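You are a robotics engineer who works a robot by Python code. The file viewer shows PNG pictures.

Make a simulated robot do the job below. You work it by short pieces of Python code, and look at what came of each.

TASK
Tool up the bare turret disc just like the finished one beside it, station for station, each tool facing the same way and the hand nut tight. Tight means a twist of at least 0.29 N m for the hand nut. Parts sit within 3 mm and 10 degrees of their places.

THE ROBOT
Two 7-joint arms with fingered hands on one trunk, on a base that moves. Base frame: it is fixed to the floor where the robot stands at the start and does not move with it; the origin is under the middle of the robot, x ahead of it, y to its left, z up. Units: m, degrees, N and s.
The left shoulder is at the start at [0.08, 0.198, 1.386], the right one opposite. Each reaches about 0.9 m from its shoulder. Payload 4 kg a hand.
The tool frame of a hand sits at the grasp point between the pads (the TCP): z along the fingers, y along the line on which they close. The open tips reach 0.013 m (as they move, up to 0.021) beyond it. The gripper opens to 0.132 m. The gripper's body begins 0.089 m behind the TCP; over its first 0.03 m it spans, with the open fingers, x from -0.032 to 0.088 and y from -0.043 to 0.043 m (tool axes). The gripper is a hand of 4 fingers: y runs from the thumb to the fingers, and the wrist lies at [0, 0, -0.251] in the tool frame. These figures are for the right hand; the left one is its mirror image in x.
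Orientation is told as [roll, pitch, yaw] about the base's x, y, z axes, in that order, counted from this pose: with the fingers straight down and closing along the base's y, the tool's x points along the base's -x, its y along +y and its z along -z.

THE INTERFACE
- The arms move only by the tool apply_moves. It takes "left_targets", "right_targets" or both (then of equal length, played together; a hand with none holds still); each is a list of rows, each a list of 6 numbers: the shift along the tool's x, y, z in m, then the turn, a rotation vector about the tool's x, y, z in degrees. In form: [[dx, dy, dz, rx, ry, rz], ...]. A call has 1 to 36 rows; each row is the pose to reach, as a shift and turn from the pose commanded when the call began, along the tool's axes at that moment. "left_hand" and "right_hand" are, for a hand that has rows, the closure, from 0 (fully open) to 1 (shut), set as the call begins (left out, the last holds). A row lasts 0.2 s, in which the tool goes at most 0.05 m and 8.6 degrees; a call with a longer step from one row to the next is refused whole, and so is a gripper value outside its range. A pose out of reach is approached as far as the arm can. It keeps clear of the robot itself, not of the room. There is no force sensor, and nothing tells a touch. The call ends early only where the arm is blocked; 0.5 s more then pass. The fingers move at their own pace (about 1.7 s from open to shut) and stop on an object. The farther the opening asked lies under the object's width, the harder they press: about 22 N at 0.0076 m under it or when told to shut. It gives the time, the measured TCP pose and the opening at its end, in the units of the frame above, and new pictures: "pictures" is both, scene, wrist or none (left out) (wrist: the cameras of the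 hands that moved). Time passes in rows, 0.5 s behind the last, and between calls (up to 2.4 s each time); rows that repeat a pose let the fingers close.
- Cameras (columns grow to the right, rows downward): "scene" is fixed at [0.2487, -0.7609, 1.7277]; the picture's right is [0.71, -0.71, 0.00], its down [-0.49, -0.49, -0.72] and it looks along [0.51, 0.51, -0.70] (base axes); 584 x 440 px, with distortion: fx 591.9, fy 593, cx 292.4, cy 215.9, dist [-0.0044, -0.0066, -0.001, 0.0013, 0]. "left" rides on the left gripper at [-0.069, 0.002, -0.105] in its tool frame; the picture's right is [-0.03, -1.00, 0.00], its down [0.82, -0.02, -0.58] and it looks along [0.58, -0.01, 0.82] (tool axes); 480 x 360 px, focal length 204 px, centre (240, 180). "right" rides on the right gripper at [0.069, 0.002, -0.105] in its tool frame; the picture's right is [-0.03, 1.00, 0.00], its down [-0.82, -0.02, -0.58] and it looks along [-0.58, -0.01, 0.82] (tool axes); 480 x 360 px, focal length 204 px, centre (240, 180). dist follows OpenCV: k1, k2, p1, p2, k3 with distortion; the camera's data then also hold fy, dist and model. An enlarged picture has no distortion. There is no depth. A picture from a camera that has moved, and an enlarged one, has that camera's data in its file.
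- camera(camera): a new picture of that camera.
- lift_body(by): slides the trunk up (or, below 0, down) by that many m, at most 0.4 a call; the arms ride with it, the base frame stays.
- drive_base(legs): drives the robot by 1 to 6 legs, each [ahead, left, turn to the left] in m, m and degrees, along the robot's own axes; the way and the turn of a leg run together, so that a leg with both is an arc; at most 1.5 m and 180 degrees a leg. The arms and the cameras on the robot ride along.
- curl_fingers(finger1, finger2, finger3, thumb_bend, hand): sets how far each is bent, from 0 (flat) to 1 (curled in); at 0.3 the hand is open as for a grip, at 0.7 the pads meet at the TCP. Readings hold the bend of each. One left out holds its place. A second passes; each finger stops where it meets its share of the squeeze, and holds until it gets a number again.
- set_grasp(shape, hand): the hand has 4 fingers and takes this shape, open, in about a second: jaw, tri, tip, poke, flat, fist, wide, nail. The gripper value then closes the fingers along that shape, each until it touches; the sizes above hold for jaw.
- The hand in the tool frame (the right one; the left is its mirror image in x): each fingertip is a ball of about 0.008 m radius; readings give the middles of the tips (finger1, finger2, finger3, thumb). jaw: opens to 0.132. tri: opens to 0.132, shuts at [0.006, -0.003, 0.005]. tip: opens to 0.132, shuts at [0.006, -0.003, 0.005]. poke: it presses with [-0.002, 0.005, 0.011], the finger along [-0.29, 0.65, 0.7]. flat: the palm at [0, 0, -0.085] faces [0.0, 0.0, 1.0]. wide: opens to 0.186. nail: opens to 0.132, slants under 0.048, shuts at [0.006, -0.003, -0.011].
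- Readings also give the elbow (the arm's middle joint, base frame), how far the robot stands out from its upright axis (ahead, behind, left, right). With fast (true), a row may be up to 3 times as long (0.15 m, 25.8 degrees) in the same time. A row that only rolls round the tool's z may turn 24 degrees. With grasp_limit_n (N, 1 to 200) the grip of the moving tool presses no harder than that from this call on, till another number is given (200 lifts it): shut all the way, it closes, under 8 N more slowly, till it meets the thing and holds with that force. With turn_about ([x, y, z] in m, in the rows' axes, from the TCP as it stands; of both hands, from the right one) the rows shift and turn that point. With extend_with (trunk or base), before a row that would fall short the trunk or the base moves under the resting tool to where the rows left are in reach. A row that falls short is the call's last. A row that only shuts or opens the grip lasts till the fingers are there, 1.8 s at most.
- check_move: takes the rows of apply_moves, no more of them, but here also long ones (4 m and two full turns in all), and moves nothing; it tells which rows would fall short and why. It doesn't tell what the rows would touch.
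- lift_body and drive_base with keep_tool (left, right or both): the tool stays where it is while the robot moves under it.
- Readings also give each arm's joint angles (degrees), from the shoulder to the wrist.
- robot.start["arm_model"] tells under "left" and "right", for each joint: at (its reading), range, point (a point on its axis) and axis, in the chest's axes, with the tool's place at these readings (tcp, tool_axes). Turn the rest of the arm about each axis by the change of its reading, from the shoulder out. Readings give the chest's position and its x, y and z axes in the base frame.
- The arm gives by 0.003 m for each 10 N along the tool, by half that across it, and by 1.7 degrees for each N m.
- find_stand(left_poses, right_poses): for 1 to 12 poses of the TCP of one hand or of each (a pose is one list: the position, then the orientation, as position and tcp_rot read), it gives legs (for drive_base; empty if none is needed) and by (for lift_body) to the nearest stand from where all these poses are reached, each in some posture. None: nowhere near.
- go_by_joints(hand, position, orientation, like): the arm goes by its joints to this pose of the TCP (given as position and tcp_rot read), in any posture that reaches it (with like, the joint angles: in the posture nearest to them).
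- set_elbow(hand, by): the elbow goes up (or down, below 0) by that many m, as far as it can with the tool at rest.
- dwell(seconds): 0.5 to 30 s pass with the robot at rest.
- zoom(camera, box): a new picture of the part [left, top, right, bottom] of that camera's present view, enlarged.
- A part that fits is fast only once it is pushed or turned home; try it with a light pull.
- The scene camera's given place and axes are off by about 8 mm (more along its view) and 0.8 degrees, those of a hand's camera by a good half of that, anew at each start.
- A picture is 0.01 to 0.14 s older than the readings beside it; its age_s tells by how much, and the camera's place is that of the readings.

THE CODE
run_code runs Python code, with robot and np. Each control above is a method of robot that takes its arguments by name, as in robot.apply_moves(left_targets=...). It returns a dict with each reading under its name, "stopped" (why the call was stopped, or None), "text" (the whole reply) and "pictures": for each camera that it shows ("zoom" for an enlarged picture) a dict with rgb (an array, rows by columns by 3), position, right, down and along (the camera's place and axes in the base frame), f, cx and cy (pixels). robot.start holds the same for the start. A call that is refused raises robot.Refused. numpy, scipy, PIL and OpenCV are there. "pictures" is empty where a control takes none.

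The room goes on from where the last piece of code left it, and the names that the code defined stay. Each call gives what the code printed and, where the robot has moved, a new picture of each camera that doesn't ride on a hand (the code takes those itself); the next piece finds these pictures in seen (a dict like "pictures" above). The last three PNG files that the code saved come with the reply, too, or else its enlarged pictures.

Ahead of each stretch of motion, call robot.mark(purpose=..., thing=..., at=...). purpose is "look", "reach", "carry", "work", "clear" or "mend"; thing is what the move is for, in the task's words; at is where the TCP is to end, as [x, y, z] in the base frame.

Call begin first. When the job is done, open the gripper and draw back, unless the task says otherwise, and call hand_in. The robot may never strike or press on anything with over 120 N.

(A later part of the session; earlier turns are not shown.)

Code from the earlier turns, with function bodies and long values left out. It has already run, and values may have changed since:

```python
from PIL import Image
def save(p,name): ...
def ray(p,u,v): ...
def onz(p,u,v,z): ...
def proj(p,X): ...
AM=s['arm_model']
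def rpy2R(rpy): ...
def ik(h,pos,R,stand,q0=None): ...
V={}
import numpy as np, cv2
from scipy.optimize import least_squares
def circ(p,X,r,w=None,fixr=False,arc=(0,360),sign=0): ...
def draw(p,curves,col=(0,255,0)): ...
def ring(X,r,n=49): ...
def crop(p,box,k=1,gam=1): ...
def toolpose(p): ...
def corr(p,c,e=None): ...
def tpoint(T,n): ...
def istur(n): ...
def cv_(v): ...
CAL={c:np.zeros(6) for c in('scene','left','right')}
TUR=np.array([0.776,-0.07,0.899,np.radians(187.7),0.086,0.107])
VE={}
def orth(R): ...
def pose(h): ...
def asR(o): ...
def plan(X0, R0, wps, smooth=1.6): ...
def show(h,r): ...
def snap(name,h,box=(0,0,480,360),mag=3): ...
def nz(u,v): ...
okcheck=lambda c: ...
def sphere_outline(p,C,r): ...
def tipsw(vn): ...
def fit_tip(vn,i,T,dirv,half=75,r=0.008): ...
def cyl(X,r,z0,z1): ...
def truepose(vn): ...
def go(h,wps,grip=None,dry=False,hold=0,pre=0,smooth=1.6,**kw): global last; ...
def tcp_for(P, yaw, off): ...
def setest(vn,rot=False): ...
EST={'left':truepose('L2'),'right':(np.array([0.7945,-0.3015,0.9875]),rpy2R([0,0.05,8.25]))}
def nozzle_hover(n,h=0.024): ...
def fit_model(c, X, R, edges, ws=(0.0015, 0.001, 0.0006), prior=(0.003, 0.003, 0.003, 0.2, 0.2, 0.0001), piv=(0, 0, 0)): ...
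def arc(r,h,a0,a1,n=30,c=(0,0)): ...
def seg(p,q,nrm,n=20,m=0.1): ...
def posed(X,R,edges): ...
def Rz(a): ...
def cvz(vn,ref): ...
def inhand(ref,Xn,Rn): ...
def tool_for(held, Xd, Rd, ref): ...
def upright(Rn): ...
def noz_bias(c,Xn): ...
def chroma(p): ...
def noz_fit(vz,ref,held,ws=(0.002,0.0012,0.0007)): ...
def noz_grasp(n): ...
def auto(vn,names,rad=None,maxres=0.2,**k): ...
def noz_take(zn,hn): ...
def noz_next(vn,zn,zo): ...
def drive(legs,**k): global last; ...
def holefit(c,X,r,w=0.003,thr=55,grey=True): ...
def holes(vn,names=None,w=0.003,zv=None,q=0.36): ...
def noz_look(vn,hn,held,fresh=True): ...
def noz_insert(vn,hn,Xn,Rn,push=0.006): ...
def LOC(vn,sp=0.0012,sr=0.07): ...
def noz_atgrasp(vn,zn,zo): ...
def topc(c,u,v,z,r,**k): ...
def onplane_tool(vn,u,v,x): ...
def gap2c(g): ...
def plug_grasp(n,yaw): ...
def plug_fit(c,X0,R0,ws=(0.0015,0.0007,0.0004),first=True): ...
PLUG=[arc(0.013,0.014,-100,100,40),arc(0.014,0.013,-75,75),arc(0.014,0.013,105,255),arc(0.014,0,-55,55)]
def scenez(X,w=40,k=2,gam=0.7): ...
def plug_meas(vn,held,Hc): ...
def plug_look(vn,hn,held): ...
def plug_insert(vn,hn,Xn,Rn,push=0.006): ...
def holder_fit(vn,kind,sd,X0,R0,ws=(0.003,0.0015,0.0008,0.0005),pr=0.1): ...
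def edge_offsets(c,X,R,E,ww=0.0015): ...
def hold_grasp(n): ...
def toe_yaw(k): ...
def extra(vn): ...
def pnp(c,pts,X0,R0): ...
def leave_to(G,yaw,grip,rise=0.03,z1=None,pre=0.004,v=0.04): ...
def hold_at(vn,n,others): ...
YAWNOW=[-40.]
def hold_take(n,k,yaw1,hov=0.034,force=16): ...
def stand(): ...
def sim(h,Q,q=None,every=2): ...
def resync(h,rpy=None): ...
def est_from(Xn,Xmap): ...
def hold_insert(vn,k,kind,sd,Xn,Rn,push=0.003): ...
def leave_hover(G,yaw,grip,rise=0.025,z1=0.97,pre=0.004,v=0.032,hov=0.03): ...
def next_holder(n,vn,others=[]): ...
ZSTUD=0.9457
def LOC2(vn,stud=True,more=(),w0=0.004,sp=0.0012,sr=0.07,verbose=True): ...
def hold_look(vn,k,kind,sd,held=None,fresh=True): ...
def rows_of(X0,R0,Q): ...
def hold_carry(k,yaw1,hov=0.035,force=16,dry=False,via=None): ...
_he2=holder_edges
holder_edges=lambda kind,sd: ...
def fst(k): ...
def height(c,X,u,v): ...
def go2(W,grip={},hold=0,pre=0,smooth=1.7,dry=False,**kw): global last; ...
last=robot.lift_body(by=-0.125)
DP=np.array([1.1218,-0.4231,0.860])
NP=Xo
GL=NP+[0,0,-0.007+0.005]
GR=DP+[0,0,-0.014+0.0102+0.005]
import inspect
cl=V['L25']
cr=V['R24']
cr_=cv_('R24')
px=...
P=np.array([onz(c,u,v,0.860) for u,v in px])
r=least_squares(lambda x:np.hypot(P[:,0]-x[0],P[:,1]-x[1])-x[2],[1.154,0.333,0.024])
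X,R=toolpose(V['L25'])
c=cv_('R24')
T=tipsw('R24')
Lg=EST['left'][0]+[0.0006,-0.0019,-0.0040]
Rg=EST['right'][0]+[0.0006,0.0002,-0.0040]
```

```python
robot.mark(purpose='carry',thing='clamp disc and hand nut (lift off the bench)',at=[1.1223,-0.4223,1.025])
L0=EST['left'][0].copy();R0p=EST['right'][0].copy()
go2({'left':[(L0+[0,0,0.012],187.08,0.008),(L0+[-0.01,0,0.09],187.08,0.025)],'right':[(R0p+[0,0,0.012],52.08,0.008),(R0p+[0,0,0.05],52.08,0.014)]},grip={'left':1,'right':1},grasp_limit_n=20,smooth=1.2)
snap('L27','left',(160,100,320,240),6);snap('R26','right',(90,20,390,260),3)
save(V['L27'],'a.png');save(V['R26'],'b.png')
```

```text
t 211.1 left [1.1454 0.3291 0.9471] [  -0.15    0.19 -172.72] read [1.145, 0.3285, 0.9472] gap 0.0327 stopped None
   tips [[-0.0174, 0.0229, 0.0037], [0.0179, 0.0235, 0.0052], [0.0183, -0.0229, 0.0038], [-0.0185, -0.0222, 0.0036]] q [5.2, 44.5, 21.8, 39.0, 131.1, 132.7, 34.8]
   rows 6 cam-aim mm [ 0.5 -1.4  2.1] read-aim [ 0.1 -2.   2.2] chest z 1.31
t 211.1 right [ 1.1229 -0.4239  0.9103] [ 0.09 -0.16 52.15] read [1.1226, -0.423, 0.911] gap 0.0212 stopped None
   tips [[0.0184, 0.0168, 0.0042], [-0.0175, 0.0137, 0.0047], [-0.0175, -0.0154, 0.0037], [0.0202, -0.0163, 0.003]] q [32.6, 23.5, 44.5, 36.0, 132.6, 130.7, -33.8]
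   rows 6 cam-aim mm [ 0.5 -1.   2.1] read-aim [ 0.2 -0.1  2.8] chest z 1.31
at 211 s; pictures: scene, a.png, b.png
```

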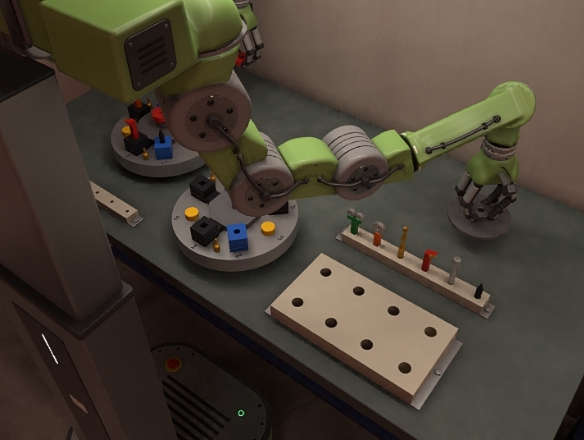

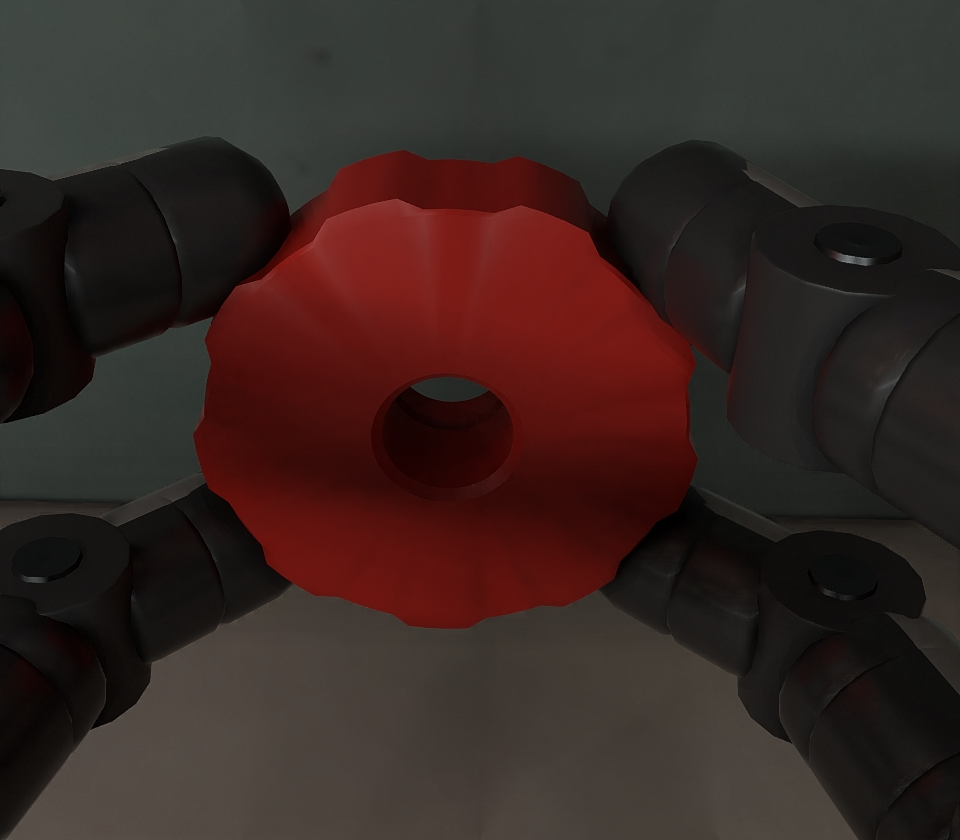

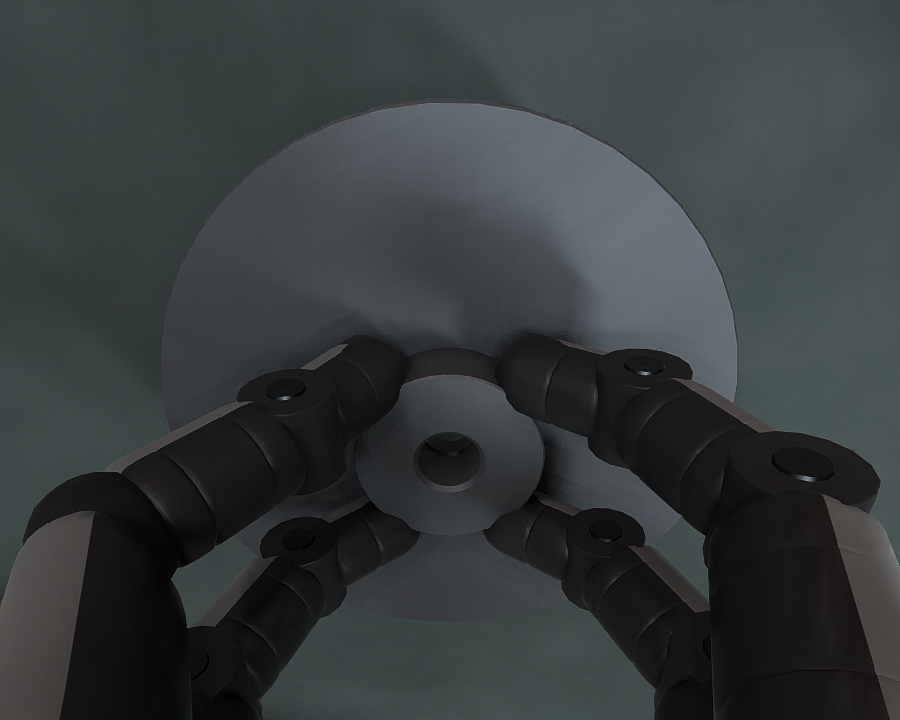

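```python
print(AM['right']['range'],AM['left']['range'])
RK={'green':(0.921,-0.255),'orange':(0.928,-0.31),'drill':(0.935,-0.364),'red':(0.942,-0.42),'reamer':(0.951,-0.473),'cd':(0.958,-0.527)}
for st in [(0.333,-0.079,7.5,1.43),(0.365,-0.095,7.5,1.43),(0.35,-0.10,7.5,1.43),(0.365,-0.095,7.5,1.38)]:
    print('stand',st)
    q=np.array([20,20,40,70,130,110,0.])
    for n in ['green','cd']:
        for z in (0.89,1.03):
            q,e=ik('right',np.r_[RK[n],z],rpy2R([0,0,7]),st,q);print(' ',n,z,q.round(0),round(e,1))
    for k in (1,2,4,5,7):
        for z in (0.95,1.08):
            q,e=ik('right',tpoint(TUR,'h%d'%k)*[1,1,0]+[0,0,z],rpy2R([0,0,50]),st,q);print(' ',k,z,q.round(0),round(e,1))
    q=np.array([5,20,40,70,130,110,0.])
    q,e=ik('left',np.r_[TUR[:2],0.96],rpy2R([0,0,120]),st,q);print('  nut',q.round(0),round(e,1))
for v in ['R21s','R19s','R11s','R6s','L21s','L11s']:
    rd=V[v]['rd'];h=V[v]['cam'];print(v,rd[h+'_position'],rd[h+'_tcp_rot'],rd[h+'_joint angles'],rd['chest position'])
```

```text
[[-107.0, 107.0], [-66.0, 124.0], [-26.0, 95.0], [2.0, 147.0], [-164.0, 164.0], [-164.0, 164.0], [-172.0, 172.0]] [[-107.0, 107.0], [-66.0, 124.0], [-26.0, 95.0], [2.0, 147.0], [-164.0, 164.0], [-164.0, 164.0], [-172.0, 172.0]]
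stand (0.333, -0.079, 7.5, 1.43)
  green 0.89 [  6.  17.  21.  57. 142. 115.  46.] 0.0
  green 1.03 [  6.   8.  50.  52. 123. 143.  28.] 0.0
  cd 0.89 [ 34.  63. -12.  19. 156.  82.  33.] 3.1
  cd 1.03 [ 34.  40.  28.  31. 138. 122.  14.] 0.0
  1 0.95 [-30. -26.  46.  90. 125. 141.  22.] 0.0
  1 1.08 [-30. -46.  93.  70. 109. 160.   7.] 0.0
  2 0.95 [-17. -39.  67.  74. 134. 129.  19.] 0.0
  2 1.08 [-17. -47.  94.  70. 111. 158.  -4.] 0.0
  4 0.95 [-12.  -8.  57.  52. 136. 125.  16.] 0.0
  4 1.08 [-12. -12.  85.  39. 121. 146.   1.] 0.0
  5 0.95 [-19.   2.  56.  38. 140. 118.  27.] 0.0
  5 1.08 [-19.   1.  80.  28. 127. 139.  14.] 0.0
  7 0.95 [-34. -10.  66.  41. 139. 120.  41.] 0.0
  7 1.08 [-34. -12.  90.  31. 126. 140.  27.] 0.0
  nut [-34.  -1.  41.  68. 128. 137.   4.] 0.0
stand (0.365, -0.095, 7.5, 1.43)
  green 0.89 [  4.   9.  24.  64. 140. 119.  46.] 0.0
  green 1.03 [  4.  -0.  56.  57. 120. 148.  26.] 0.0
  cd 0.89 [ 34.  35.  15.  32. 149.  99.  26.] 0.0
  cd 1.03 [ 34.  26.  44.  32. 135. 127.  11.] 0.0
  1 0.95 [-36. -33.  52.  88. 128. 138.  31.] 0.0
  1 1.08 [-36. -51.  94.  73. 111. 159.  14.] 0.0
  2 0.95 [-23. -44.  69.  77. 134. 128.  25.] 0.0
  2 1.08 [-23. -53.  94.  76. 110. 159.   1.] 0.0
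  4 0.95 [-16. -14.  59.  57. 135. 127.  18.] 0.0
  4 1.08 [-16. -20.  89.  43. 120. 148.   3.] 0.0
  5 0.95 [-23.  -4.  60.  41. 139. 120.  29.] 0.0
  5 1.08 [-23.  -6.  84.  31. 126. 141.  16.] 0.0
  7 0.95 [-38. -14.  68.  43. 139. 120.  45.] 0.0
  7 1.08 [-38. -16.  92.  34. 125. 142.  31.] 0.0
  nut [-34. -10.  45.  74. 126. 140.   2.] 0.0
stand (0.35, -0.1, 7.5, 1.43)
  green 0.89 [  4.  12.  22.  60. 141. 117.  47.] 0.0
  green 1.03 [  4.   4.  54.  54. 122. 145.  29.] 0.0
  cd 0.89 [ 33.  41.  10.  28. 151.  96.  28.] 0.0
  cd 1.03 [ 33.  30.  41.  30. 136. 125.  14.] 0.0
  1 0.95 [-35. -30.  53.  85. 128. 137.  30.] 0.0
  1 1.08 [-35. -47.  94.  69. 111. 158.  13.] 0.0
  2 0.95 [-22. -41.  70.  74. 135. 128.  24.] 0.0
  2 1.08 [-22. -49.  94.  71. 111. 159.   1.] 0.0
  4 0.95 [-16. -10.  58.  53. 136. 126.  19.] 0.0
  4 1.08 [-16. -15.  86.  40. 121. 147.   4.] 0.0
  5 0.95 [-22.   0.  57.  38. 140. 119.  30.] 0.0
  5 1.08 [-22.  -1.  81.  28. 127. 139.  16.] 0.0
  7 0.95 [-38. -10.  66.  41. 140. 119.  44.] 0.0
  7 1.08 [-38. -12.  90.  30. 126. 140.  31.] 0.0
  nut [-32.  -7.  44.  72. 127. 139.   1.] 0.0
stand (0.365, -0.095, 7.5, 1.38)
  green 0.89 [  4.   7.  30.  67. 132. 132.  38.] 0.0
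  green 1.03 [  4.  -2.  70.  48. 114. 155.  20.] 0.0
  cd 0.89 [ 34.  29.  29.  32. 144. 110.  21.] 0.0
  cd 1.03 [ 34.  26.  54.  25. 131. 133.   7.] 0.0
  1 0.95 [-36. -39.  67.  84. 121. 147.  24.] 0.0
  1 1.08 [-36. -54.  94.  84. 107. 163.  10.] 22.5
  2 0.95 [-23. -44.  71.  83. 123. 144.  14.] 0.0
  2 1.08 [-23. -57.  94.  87. 107. 163.  -3.] 22.4
  4 0.95 [-16. -13.  61.  62. 125. 142.   8.] 0.0
  4 1.08 [-16. -17.  94.  41. 107. 163. -10.] 2.3
  5 0.95 [-23.  -4.  62.  48. 131. 134.  21.] 0.0
  5 1.08 [-23.  -3.  89.  28. 117. 152.   7.] 0.0
  7 0.95 [-38. -14.  72.  47. 131. 133.  37.] 0.0
  7 1.08 [-38. -13.  94.  35. 111. 158.  17.] 0.0
  nut [-33. -15.  60.  67. 119. 148.  -5.] 0.0
R21s [0.8282, 0.0063, 0.9328] [-0.3, 0.3, 52.5] [-26.6, 8.1, 35.0, 56.7, 136.2, 124.4, 28.8] [0.334, -0.0775, 1.4314]
R19s [0.8609, -0.0513, 0.9312] [0.2, -0.1, -171.9] [-18.6, 0.5, 59.2, 31.9, 143.4, 111.8, -107.5] [0.3341, -0.0768, 1.4331]
R11s [0.8425, -0.1172, 0.9325] [0.0, 0.1, 142.3] [-11.7, -12.1, 64.7, 46.9, 137.0, 123.3, -75.2] [0.3335, -0.0787, 1.4063]
R6s [0.786, -0.1661, 0.9143] [1.1, -0.3, -82.7] [-7.5, -3.9, 15.7, 100.5, 122.0, 144.9, 130.7] [0.3317, -0.0785, 1.4072]
L21s [0.6831, -0.1339, 0.9162] [2.0, 2.0, 97.3] [-47.6, -0.1, 22.2, 87.6, 128.0, 141.3, -7.4] [0.3337, -0.0787, 1.4073]
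L11s [0.8701, -0.0278, 0.913] [-1.3, -0.1, 97.2] [-30.0, 6.1, 28.0, 70.4, 132.1, 130.3, -18.4] [0.4002, -0.0705, 1.4083]
at 211 s; pictures: none, as the robot has not moved
```

```python
robot.mark(purpose='carry',thing='clamp disc and hand nut (to the bare turret)',at=[0.955,-0.50,1.03])
last=robot.lift_body(by=0.118);print(last['stopped'],last['chest position'],last['left_position'],last['right_position'])
bx,by,bh=last['robot x, y, heading'];d=Rz(bh).T@np.array([0.348-bx,-0.10-by,0]);print(d)
if last['left_position'][2]>1.055 and last['right_position'][2]>1.02:
    drive([[float(d[0]),float(d[1]),-1.0]])
    snap('R27','right',(0,0,480,360),3);snap('L28','left',(0,0,480,360),3)
    save(V['R27'],'a.png');save(V['L28'],'b.png');print(last['text'])
```

```text
None [0.5228, -0.0179, 1.4238] [1.1464, 0.3287, 1.065] [1.1232, -0.4229, 1.0279]
[-0.1804 -0.052   0.    ]
None [0.3433, -0.0986, 7.6] [0.3479, -0.0957, 1.4242]
left [0.9772 0.2416 1.0674] [0.9766, 0.2411, 1.0667] [  -0.22    0.27 -173.69]
right [ 0.9423 -0.512   1.0283] [0.9412, -0.5107, 1.0296] [ 0.03 -0.11 51.1 ]
time: 215.1
left_position: [0.9766, 0.2411, 1.0667]
left_tcp_rot: [-0.3, 0.3, -173.7]
left_finger_gap: 0.0327
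left_shape: tri
left_bend: [0.61, 0.61, 0.61, 0.6]
left_fingertips: [[-0.0174, 0.0229, 0.0037], [0.0179, 0.0235, 0.0052], [0.0183, -0.0229, 0.0038], [-0.0185, -0.0222, 0.0036]]
left_joint angles: [5.2, 43.9, 24.0, 37.4, 131.1, 132.7, 34.8]
left_elbow: [0.6762, 0.1753, 1.2729]
right_position: [0.9412, -0.5107, 1.0296]
right_tcp_rot: [0.0, 0.0, 51.2]
right_finger_gap: 0.021
right_shape: jaw
right_bend: [0.65, 0.67, 0.66, 0.63]
right_fingertips: [[0.0184, 0.0168, 0.0042], [-0.0175, 0.0137, 0.0047], [-0.0175, -0.0154, 0.0037], [0.0187, -0.0158, 0.0041]]
right_joint angles: [32.6, 23.1, 46.2, 34.7, 132.6, 130.7, -33.7]
right_elbow: [0.6611, -0.3788, 1.2426]
trunk travel left (down, up): [-0.833, 0.007]
robot x, y, heading: [0.3433, -0.0986, 7.6]
stands out: [0.73, 0.275, 0.314, 0.562]
chest position: [0.3479, -0.0957, 1.4242]
chest axes: [[0.9915, 0.1301, -0.0015], [-0.1301, 0.9915, 0.0015], [0.0017, -0.0013, 1.0]]
at 215 s; pictures: scene, a.png, b.png
```

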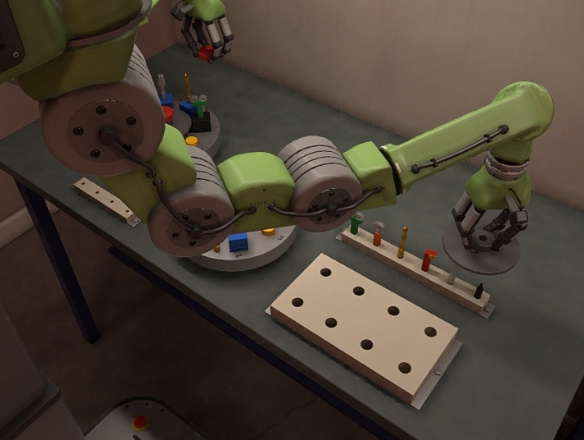

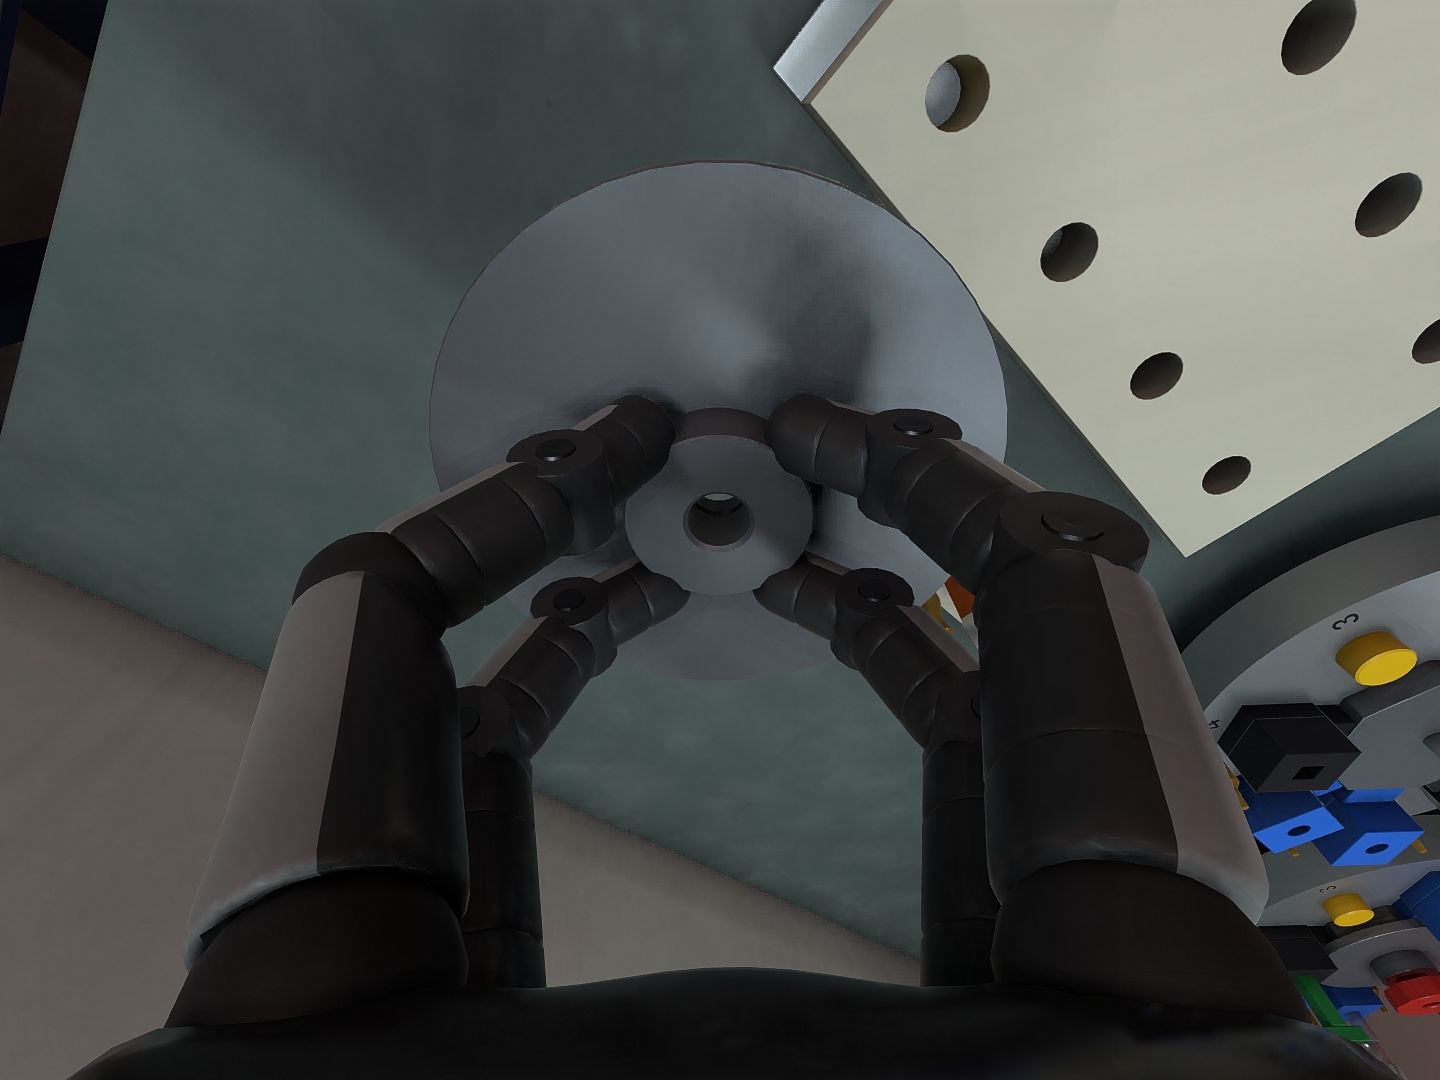

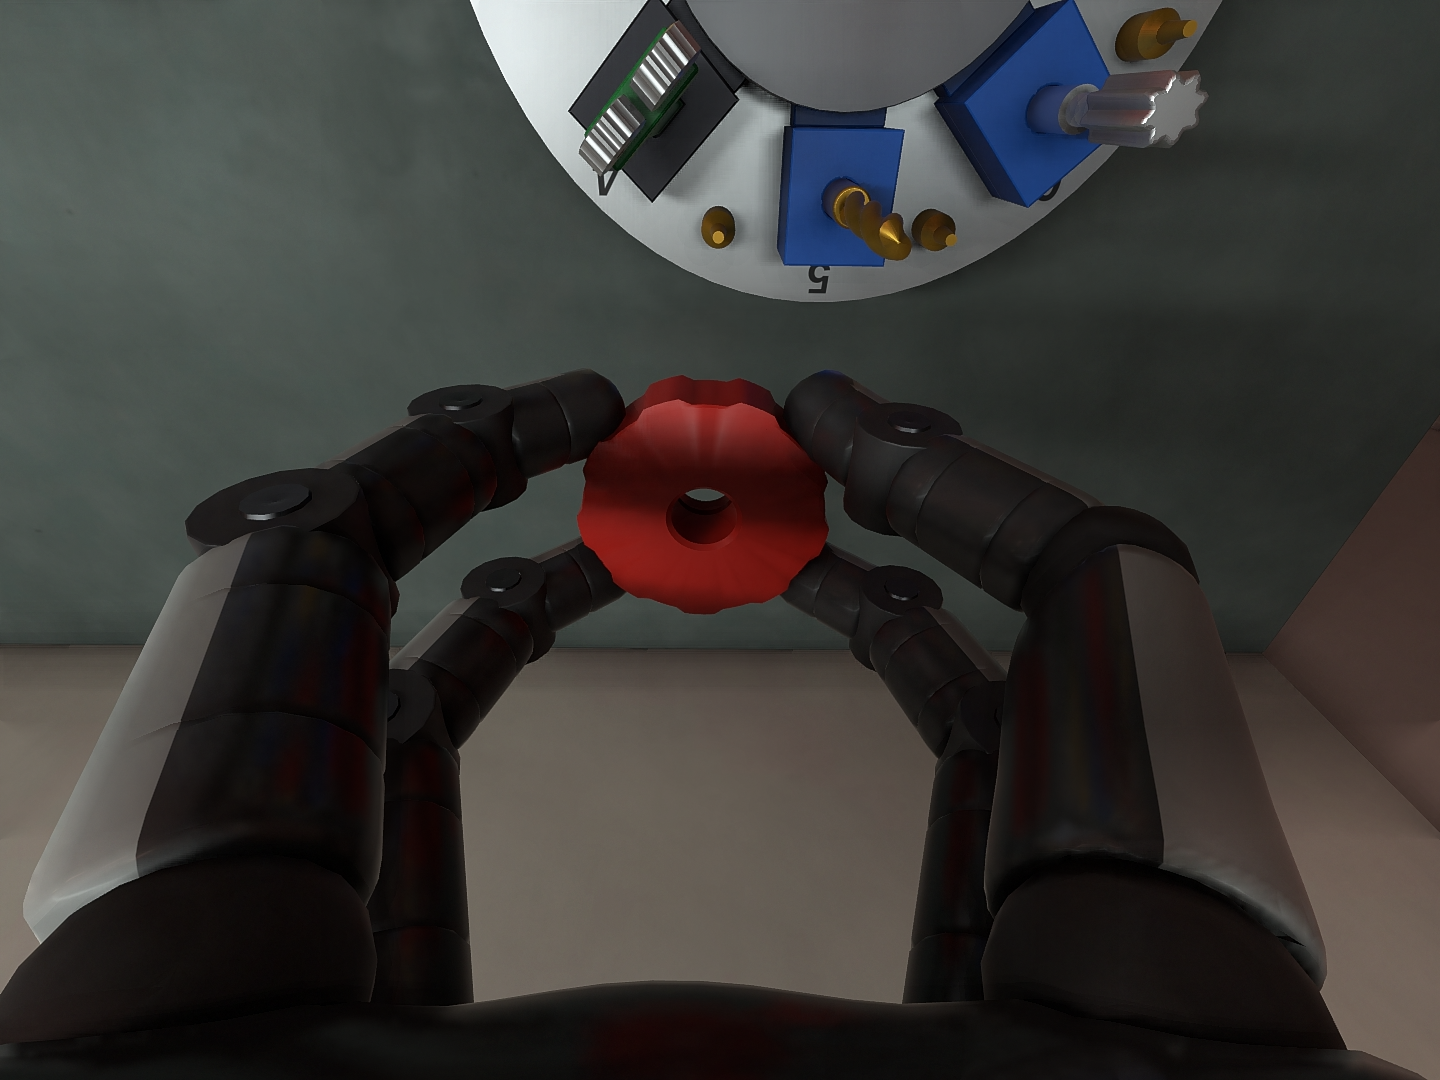

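```python
snap('L28z','left',(180,0,420,100),6);save(crop(V['L28z'],[0,0,1440,600],1,0.7),'a.png')
snap('R27z','right',(130,40,350,240),6)
VE['R27']=np.zeros(6);VE['L28']=np.zeros(6)
c=cvz('R27z','R27');X,R=truepose('R27')
print(arc(0.02,0,0,360,n=4))
DISC=[arc(0.020,0.0,0,360,n=60),arc(0.064,-0.014,0,360,n=120)]
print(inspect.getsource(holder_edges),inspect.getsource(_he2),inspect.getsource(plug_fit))
print(PLUG[0])
```

```text
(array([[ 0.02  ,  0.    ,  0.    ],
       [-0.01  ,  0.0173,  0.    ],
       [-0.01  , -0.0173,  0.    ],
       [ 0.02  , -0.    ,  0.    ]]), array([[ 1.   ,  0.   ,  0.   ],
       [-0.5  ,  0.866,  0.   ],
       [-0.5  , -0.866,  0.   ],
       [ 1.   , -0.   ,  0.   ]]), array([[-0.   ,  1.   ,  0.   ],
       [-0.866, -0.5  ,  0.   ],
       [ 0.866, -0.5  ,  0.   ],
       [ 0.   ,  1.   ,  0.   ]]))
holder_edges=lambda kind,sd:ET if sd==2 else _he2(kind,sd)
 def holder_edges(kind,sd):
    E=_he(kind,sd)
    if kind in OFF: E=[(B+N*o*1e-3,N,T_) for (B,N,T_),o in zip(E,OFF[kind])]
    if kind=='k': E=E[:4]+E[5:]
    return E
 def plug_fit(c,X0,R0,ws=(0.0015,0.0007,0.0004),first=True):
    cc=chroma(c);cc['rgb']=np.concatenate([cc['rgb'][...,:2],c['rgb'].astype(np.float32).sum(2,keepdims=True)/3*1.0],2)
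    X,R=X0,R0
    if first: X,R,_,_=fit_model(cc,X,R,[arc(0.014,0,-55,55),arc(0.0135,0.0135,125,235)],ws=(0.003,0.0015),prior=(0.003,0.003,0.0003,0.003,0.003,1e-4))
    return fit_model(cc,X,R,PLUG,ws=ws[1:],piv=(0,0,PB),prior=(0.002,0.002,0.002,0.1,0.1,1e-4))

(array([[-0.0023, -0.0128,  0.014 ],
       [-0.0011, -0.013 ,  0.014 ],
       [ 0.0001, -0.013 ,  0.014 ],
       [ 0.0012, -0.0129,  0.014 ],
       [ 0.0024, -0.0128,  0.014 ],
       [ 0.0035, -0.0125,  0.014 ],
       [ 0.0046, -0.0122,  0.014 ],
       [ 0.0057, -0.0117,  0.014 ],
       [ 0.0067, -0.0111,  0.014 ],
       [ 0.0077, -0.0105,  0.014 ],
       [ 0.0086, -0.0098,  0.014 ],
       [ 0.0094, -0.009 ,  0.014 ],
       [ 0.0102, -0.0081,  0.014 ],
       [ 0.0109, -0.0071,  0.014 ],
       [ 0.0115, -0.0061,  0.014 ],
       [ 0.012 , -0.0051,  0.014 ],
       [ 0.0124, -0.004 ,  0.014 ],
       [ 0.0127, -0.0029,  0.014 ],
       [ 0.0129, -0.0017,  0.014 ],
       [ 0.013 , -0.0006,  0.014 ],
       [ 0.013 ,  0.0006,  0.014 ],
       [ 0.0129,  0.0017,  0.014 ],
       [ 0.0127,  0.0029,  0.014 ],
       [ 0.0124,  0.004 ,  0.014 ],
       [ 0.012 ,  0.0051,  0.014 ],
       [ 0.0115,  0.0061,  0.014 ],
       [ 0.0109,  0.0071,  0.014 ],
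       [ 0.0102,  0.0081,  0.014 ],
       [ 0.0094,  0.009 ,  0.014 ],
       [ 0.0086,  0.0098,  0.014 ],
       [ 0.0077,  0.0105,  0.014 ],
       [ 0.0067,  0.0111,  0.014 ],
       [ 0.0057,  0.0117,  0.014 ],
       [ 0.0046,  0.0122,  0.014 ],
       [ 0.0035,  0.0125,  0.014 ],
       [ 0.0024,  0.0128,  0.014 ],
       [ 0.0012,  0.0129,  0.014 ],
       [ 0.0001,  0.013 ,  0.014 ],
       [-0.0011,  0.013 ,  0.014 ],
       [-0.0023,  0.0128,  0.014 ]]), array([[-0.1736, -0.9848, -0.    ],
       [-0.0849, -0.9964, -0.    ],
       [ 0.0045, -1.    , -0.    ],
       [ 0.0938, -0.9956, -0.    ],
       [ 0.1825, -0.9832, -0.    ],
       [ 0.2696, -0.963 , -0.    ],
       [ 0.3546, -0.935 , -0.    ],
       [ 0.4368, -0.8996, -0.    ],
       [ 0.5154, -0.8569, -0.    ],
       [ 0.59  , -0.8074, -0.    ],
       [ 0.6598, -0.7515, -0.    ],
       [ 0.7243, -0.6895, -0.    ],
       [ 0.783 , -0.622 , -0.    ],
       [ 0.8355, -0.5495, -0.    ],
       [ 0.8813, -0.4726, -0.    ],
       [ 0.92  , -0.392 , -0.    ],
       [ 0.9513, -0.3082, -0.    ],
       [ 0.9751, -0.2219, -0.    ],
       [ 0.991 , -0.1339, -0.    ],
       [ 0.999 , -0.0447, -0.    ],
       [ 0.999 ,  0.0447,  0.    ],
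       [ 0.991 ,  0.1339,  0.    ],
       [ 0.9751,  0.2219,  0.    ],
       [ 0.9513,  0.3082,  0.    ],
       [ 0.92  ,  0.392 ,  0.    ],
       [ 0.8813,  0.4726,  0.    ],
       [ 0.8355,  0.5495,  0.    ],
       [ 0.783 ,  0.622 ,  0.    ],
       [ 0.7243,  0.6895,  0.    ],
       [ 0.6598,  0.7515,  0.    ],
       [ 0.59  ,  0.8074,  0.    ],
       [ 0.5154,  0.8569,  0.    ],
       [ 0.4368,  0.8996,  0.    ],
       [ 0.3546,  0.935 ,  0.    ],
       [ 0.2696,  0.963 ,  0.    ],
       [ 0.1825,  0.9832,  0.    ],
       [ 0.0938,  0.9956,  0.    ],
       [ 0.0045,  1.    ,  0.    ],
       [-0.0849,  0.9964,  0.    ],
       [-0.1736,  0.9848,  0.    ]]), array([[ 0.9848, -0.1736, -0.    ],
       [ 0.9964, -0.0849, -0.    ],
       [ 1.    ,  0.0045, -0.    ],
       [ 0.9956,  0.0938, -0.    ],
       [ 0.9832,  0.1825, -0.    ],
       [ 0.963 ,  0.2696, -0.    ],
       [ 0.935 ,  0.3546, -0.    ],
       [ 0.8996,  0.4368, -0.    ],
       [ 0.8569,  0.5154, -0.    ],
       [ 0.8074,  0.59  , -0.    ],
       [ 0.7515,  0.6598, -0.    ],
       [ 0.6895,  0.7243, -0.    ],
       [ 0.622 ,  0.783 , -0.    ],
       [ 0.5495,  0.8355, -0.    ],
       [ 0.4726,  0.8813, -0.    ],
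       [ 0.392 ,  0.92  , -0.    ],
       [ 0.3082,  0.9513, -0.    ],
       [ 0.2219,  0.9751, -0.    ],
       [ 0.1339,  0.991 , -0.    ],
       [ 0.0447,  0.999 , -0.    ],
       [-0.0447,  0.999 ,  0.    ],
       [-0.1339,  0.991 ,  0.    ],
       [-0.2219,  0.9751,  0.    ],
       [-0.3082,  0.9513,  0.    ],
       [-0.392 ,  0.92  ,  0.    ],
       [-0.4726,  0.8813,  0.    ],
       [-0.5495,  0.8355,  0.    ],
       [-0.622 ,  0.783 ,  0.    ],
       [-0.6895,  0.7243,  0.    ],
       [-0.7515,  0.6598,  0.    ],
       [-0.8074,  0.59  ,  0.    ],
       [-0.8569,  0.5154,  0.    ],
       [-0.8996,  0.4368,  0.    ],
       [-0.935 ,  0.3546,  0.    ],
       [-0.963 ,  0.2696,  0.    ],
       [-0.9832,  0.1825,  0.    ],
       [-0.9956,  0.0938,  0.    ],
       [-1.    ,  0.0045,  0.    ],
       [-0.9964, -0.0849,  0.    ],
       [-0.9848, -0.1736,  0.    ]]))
at 215 s; pictures: a.png
```

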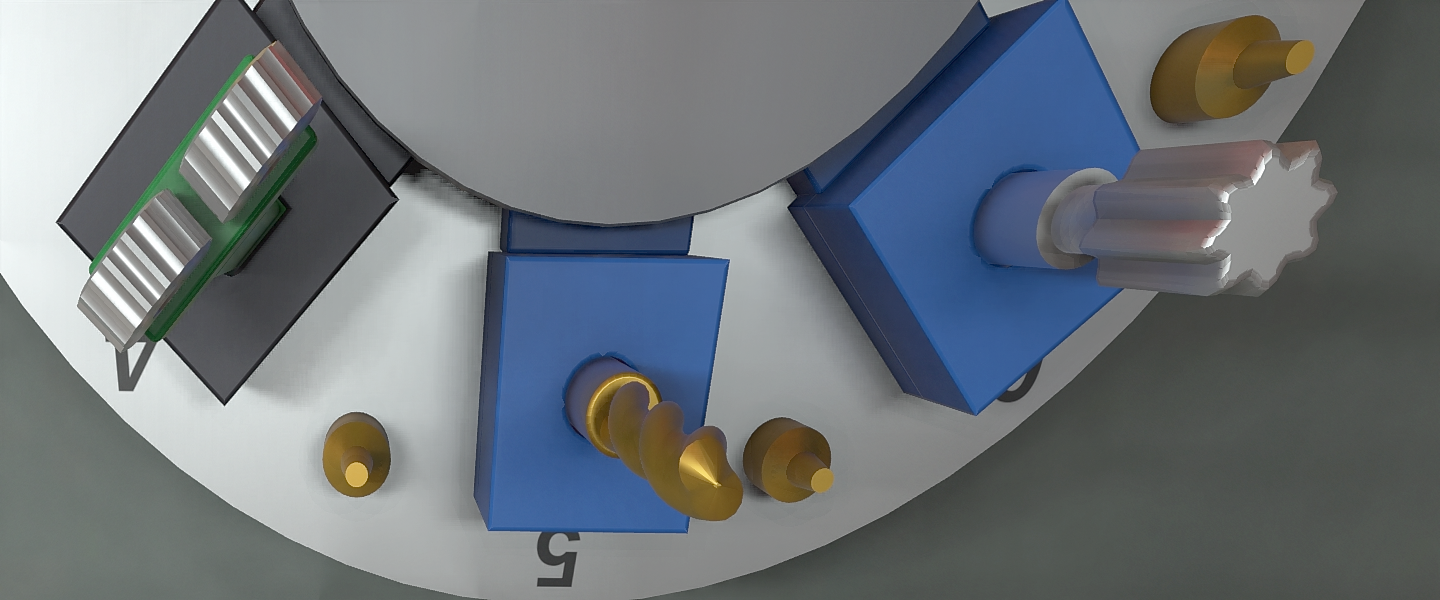

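```python
DISC=[arc(0.020,0,-25,25,n=20),arc(0.020,0,70,110,n=15),arc(0.020,0,-110,-70,n=15),arc(0.020,0,155,205,n=20),arc(0.0643,-0.014,-85,85,n=90),arc(0.0075,0,0,360,n=40)]
def disc_fit(c,X0,R0,ws=(0.002,0.001,0.0005)):
    return fit_model(c,X0,R0,DISC,ws=ws,prior=(0.003,0.003,0.003,0.1,0.1,1e-4))
c=cvz('R27z','R27');X,R=truepose('R27')
Xn,Rn,rs,e=disc_fit(c,X+[0,0,0.0005],Rz(51.1+180))
print(Xn,Rn[:,2],rs,e,'in tool',(R.T@(Xn-X)*1e3).round(2),R.T@Rn[:,2])
d=draw(crop(c,[0,0,1320,1200],1,0.7),posed(Xn,Rn,DISC));save(d,'a.png')
for E in DISC: print(edge_offsets(c,Xn,Rn,[E],0.001))
VE['R25']=np.zeros(6)
c2=cv_('R25');X2,R2=truepose('R25');Xa,Ra,rs,e=disc_fit(c2,X2+[0,0,0.0005],Rz(52.1+180));print('on table',Xa,Ra[:,2],rs,(R2.T@(Xa-X2)*1e3).round(2))
c2=cv_('R24');X2,R2=toolpose(V['R24']);Xa,Ra,rs,e=disc_fit(c2,np.array(DP),Rz(52.1+180));print('on table',Xa,Ra[:,2],rs,(R2.T@(Xa-X2)*1e3).round(2))
```

```text
[ 0.9423 -0.5128  1.0277] [-0.0118 -0.0166  0.9998] [0.05, -0.01, 0.03, -0.09, 0.02, 0.14] 0.087 in tool [ 0.63 -0.56  0.62] [ 0.0185 -0.0007 -0.9998]
[0.06]
[-0.02]
[0.03]
[-0.11]
[0.03]
[0.1]
on table [ 1.1219 -0.4222  0.8596] [-0.0082 -0.0107  0.9999] [0.05, -0.07, 0.08, -0.04, 0.01, 0.15] [ 0.12 -0.12  0.85]
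on table [ 1.1222 -0.4224  0.8604] [-0.0107 -0.0074  0.9999] [0.11, -0.03, 0.12, -0.07, 0.0, 0.11] [-0.35 -0.32  5.25]
at 215 s; pictures: a.png
```

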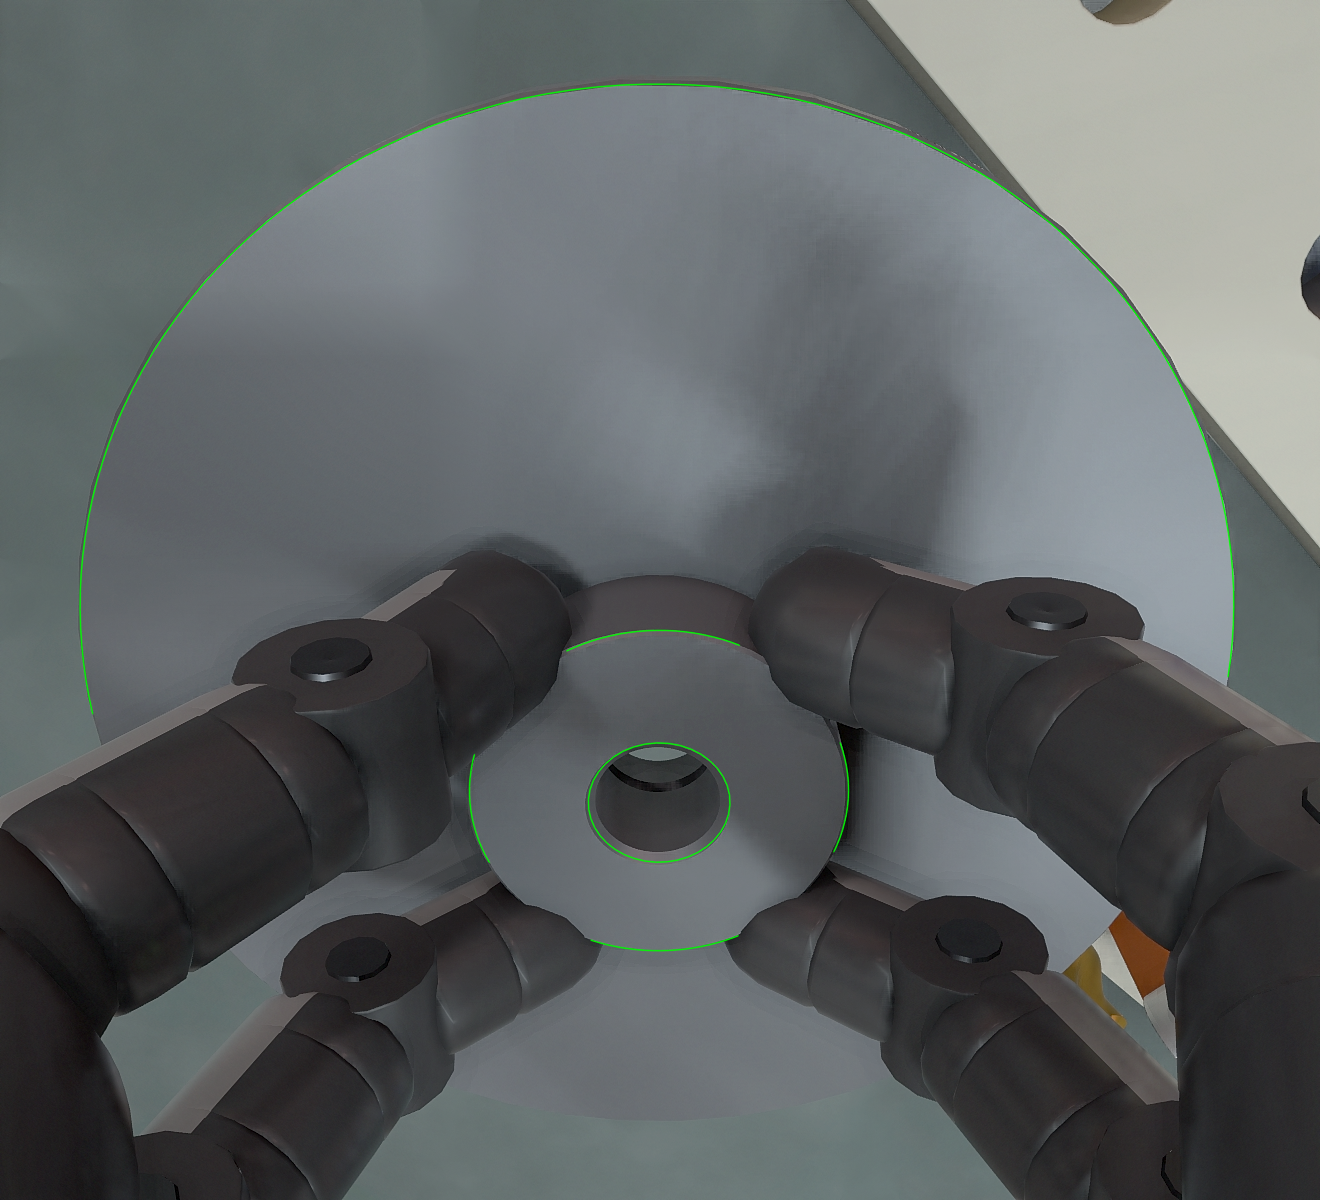

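```python
def montage(ims,W=None):
    H=max(i.shape[0] for i in ims);return np.hstack([np.pad(i,((0,H-i.shape[0]),(0,4),(0,0))) for i in ims])
def views_of(X,names=None):
    out=[]
    for n,p in V.items():
        if 'rgb' not in p: continue
        try: c=cv_(n)
        except Exception: c=p
        d=np.array(X)-np.array(c['position'])
        if d@c['along']<=0.02: continue
        u,v=proj(c,X);H,W=c['rgb'].shape[:2]
        if 20<u<W-20 and 20<v<H-20: out.append((c['f']/(d@c['along'])/1000,n,int(u),int(v),round(np.degrees(np.arctan2(-d[1],-d[0]))),round(np.degrees(np.arctan2(-d[2],np.hypot(*d[:2]))))))
    return sorted(out,reverse=True)
for k in (1,2,7):
    X=fst(k);X[2]=0.965;print(k,X,[(round(a,1),*b) for a,*b in views_of(X)[:14]])
```

```text
1 [0.7561 0.2581 0.965 ] [(np.float64(5.2), 'L22', 1287, 189, -177, 51), (np.float64(2.8), 'R21', 1328, 861, -85, 20), (np.float64(2.7), 'S', 465, 397, -117, 34)]
2 [0.7894 0.1995 0.965 ] [(np.float64(4.0), 'L22', 1248, 478, 160, 41), (np.float64(3.9), 'L1', 49, 491, -52, 33), (np.float64(3.5), 'R21s', 1259, 952, -91, 16), (np.float64(3.0), 'R21', 1180, 825, -92, 24), (np.float64(2.7), 'S', 631, 424, -120, 35), (np.float64(1.3), 'left1', 23, 185, -51, 33)]
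7 [0.8326 0.3563 0.965 ] [(np.float64(7.7), 'L23a', 297, 116, -75, 63), (np.float64(3.9), 'L23', 1108, 58, -75, 63), (np.float64(2.5), 'S', 484, 214, -118, 32)]
at 215 s; pictures: none, as the robot has not moved
```

```python
def look(X,names,w=0.045,size=460,gam=0.65):
    ims=[]
    for n in names:
        try: c=cv_(n)
        except Exception: c=V[n]
        d=np.array(X)-np.array(c['position']);s=c['f']*w/(d@c['along']);u,v=proj(c,X)
        im=Image.fromarray(c['rgb']).crop((int(u-s),int(v-s),int(u+s),int(v+s))).resize((size,size),Image.BICUBIC)
        ims.append((255*(np.array(im)/255.)**gam).astype(np.uint8))
    return montage(ims)
X=fst(1);X[2]=0.96
save(look(X,['L22','R21','S']),'a.png')
Xr=np.r_[RK['red'],0.9]
vs=views_of(Xr);print([(round(float(a),1),*b) for a,*b in vs])
save(look(Xr,[v[1] for v in vs[:3]]),'b.png');save(look(Xr,[v[1] for v in vs[3:6]]),'c.png')
```

```text
[(4.5, 'R27z', 925, 745, -107, 57), (3.2, 'S', 2225, 1197, -154, 47), (2.9, 'R14', 320, 825, 151, 25), (2.9, 'R16', 529, 818, 167, 29), (2.8, 'R7', 1339, 834, 142, 20), (2.4, 'R10', 751, 934, -172, 22), (2.3, 'R18', 569, 933, 173, 21), (2.2, 'R27', 852, 492, -107, 57), (2.2, 'R1', 425, 663, 154, 38), (2.2, 'R22', 778, 477, -119, 60), (2.0, 'R6s', 988, 956, 117, 18), (2.0, 'R6', 976, 920, 117, 21), (1.9, 'R2', 464, 664, 161, 33), (1.9, 'R3', 464, 664, 161, 33), (1.9, 'R5', 962, 879, 116, 24), (1.8, 'L21', 1096, 961, 126, 17), (1.6, 'R9s', 615, 962, 128, 17), (1.6, 'R8', 598, 922, 130, 22), (1.5, 'R9', 621, 903, 128, 20), (0.7, 'right1', 140, 219, 153, 38)]
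at 215 s; pictures: a.png, b.png, c.png
```

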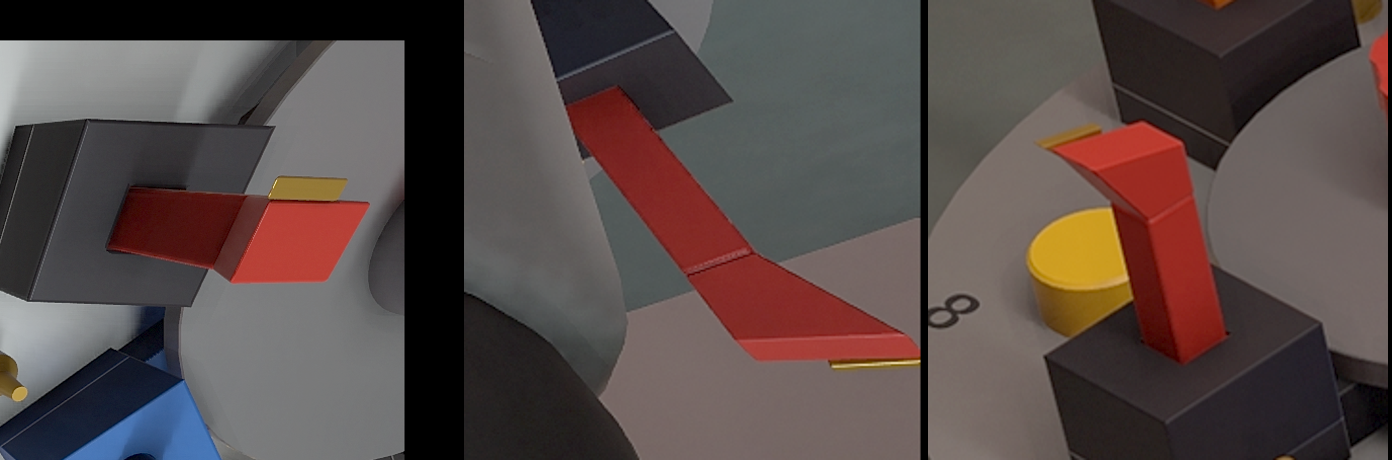

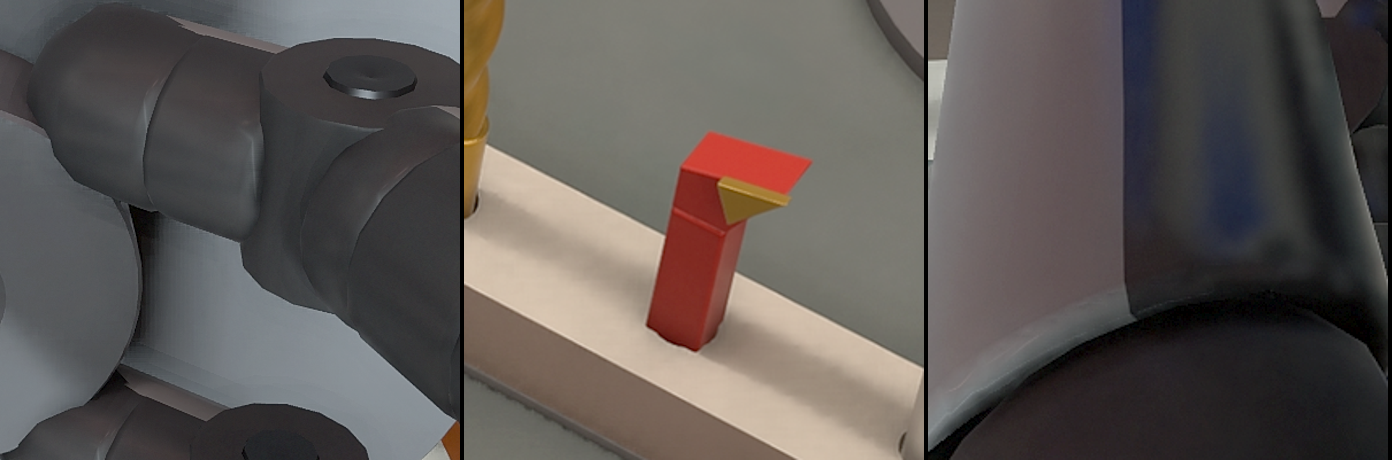

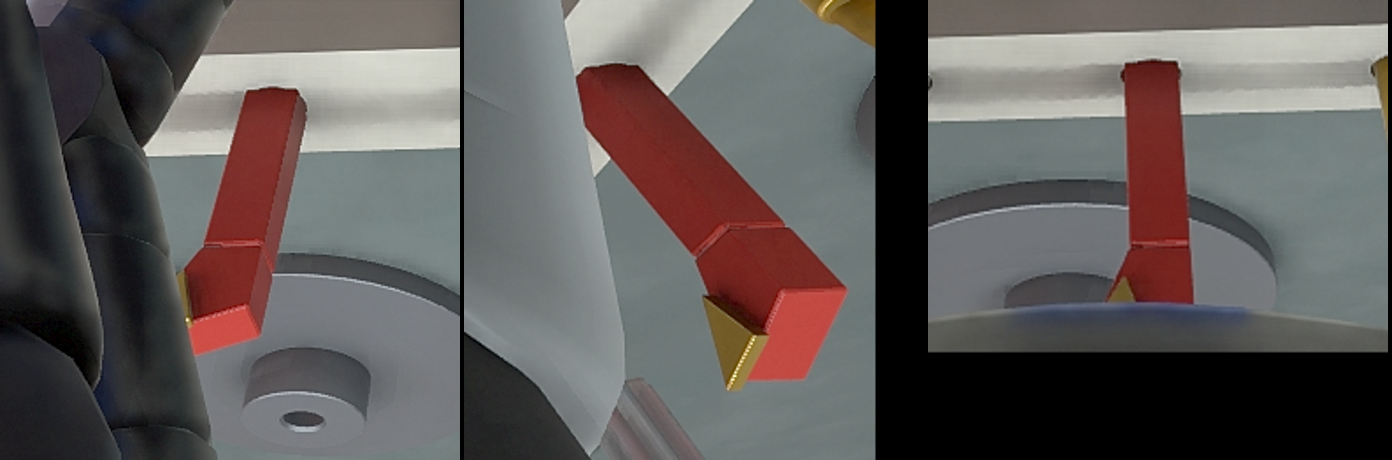

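```python
DH=np.array([0.55,-0.56,20.6])*1e-3   # disc's bottom centre in the tool frame
Cc=np.array([TUR[0],TUR[1],0.])
yw=52.0
T=Cc+[0,0,ZSTUD+0.007]-rpy2R([0,0,yw])@DH
robot.mark(purpose='carry',thing='clamp disc onto the stud',at=[float(T[0]),float(T[1]),0.9345])
X0=EST['right'][0];u=(T-X0)*[1,1,0];u/=np.linalg.norm(u)
c_=T-0.03*u;c_[2]=0.998
go('right',[(c_,yw,0.034),(T+[0,0,0.008],yw,0.018),(T,yw,0.008)],smooth=1.6)
YAWNOW[0]=yw
snap('R28','right',(0,0,480,330),3);snap('R28z','right',(130,40,350,240),6)
save(crop(V['R28'],[0,0,1440,990],1,0.7),'a.png')
```

```text
t 220.0 right [ 0.7753 -0.0612  0.9725] [-0.05 -0.08 52.12] read [0.7745, -0.0594, 0.9721] gap 0.0208 stopped None
   tips [[0.0184, 0.0168, 0.0042], [-0.0175, 0.0137, 0.0047], [-0.018, -0.0147, 0.0033], [0.0187, -0.0158, 0.0041]] q [-26.9, -14.1, 51.4, 73.6, 123.2, 143.6, 15.4]
   rows 18 cam-aim mm [ 1.6  0.5 -0.8] read-aim [ 0.8  2.3 -1.2] chest z 1.4242
at 220 s; pictures: scene, a.png
```

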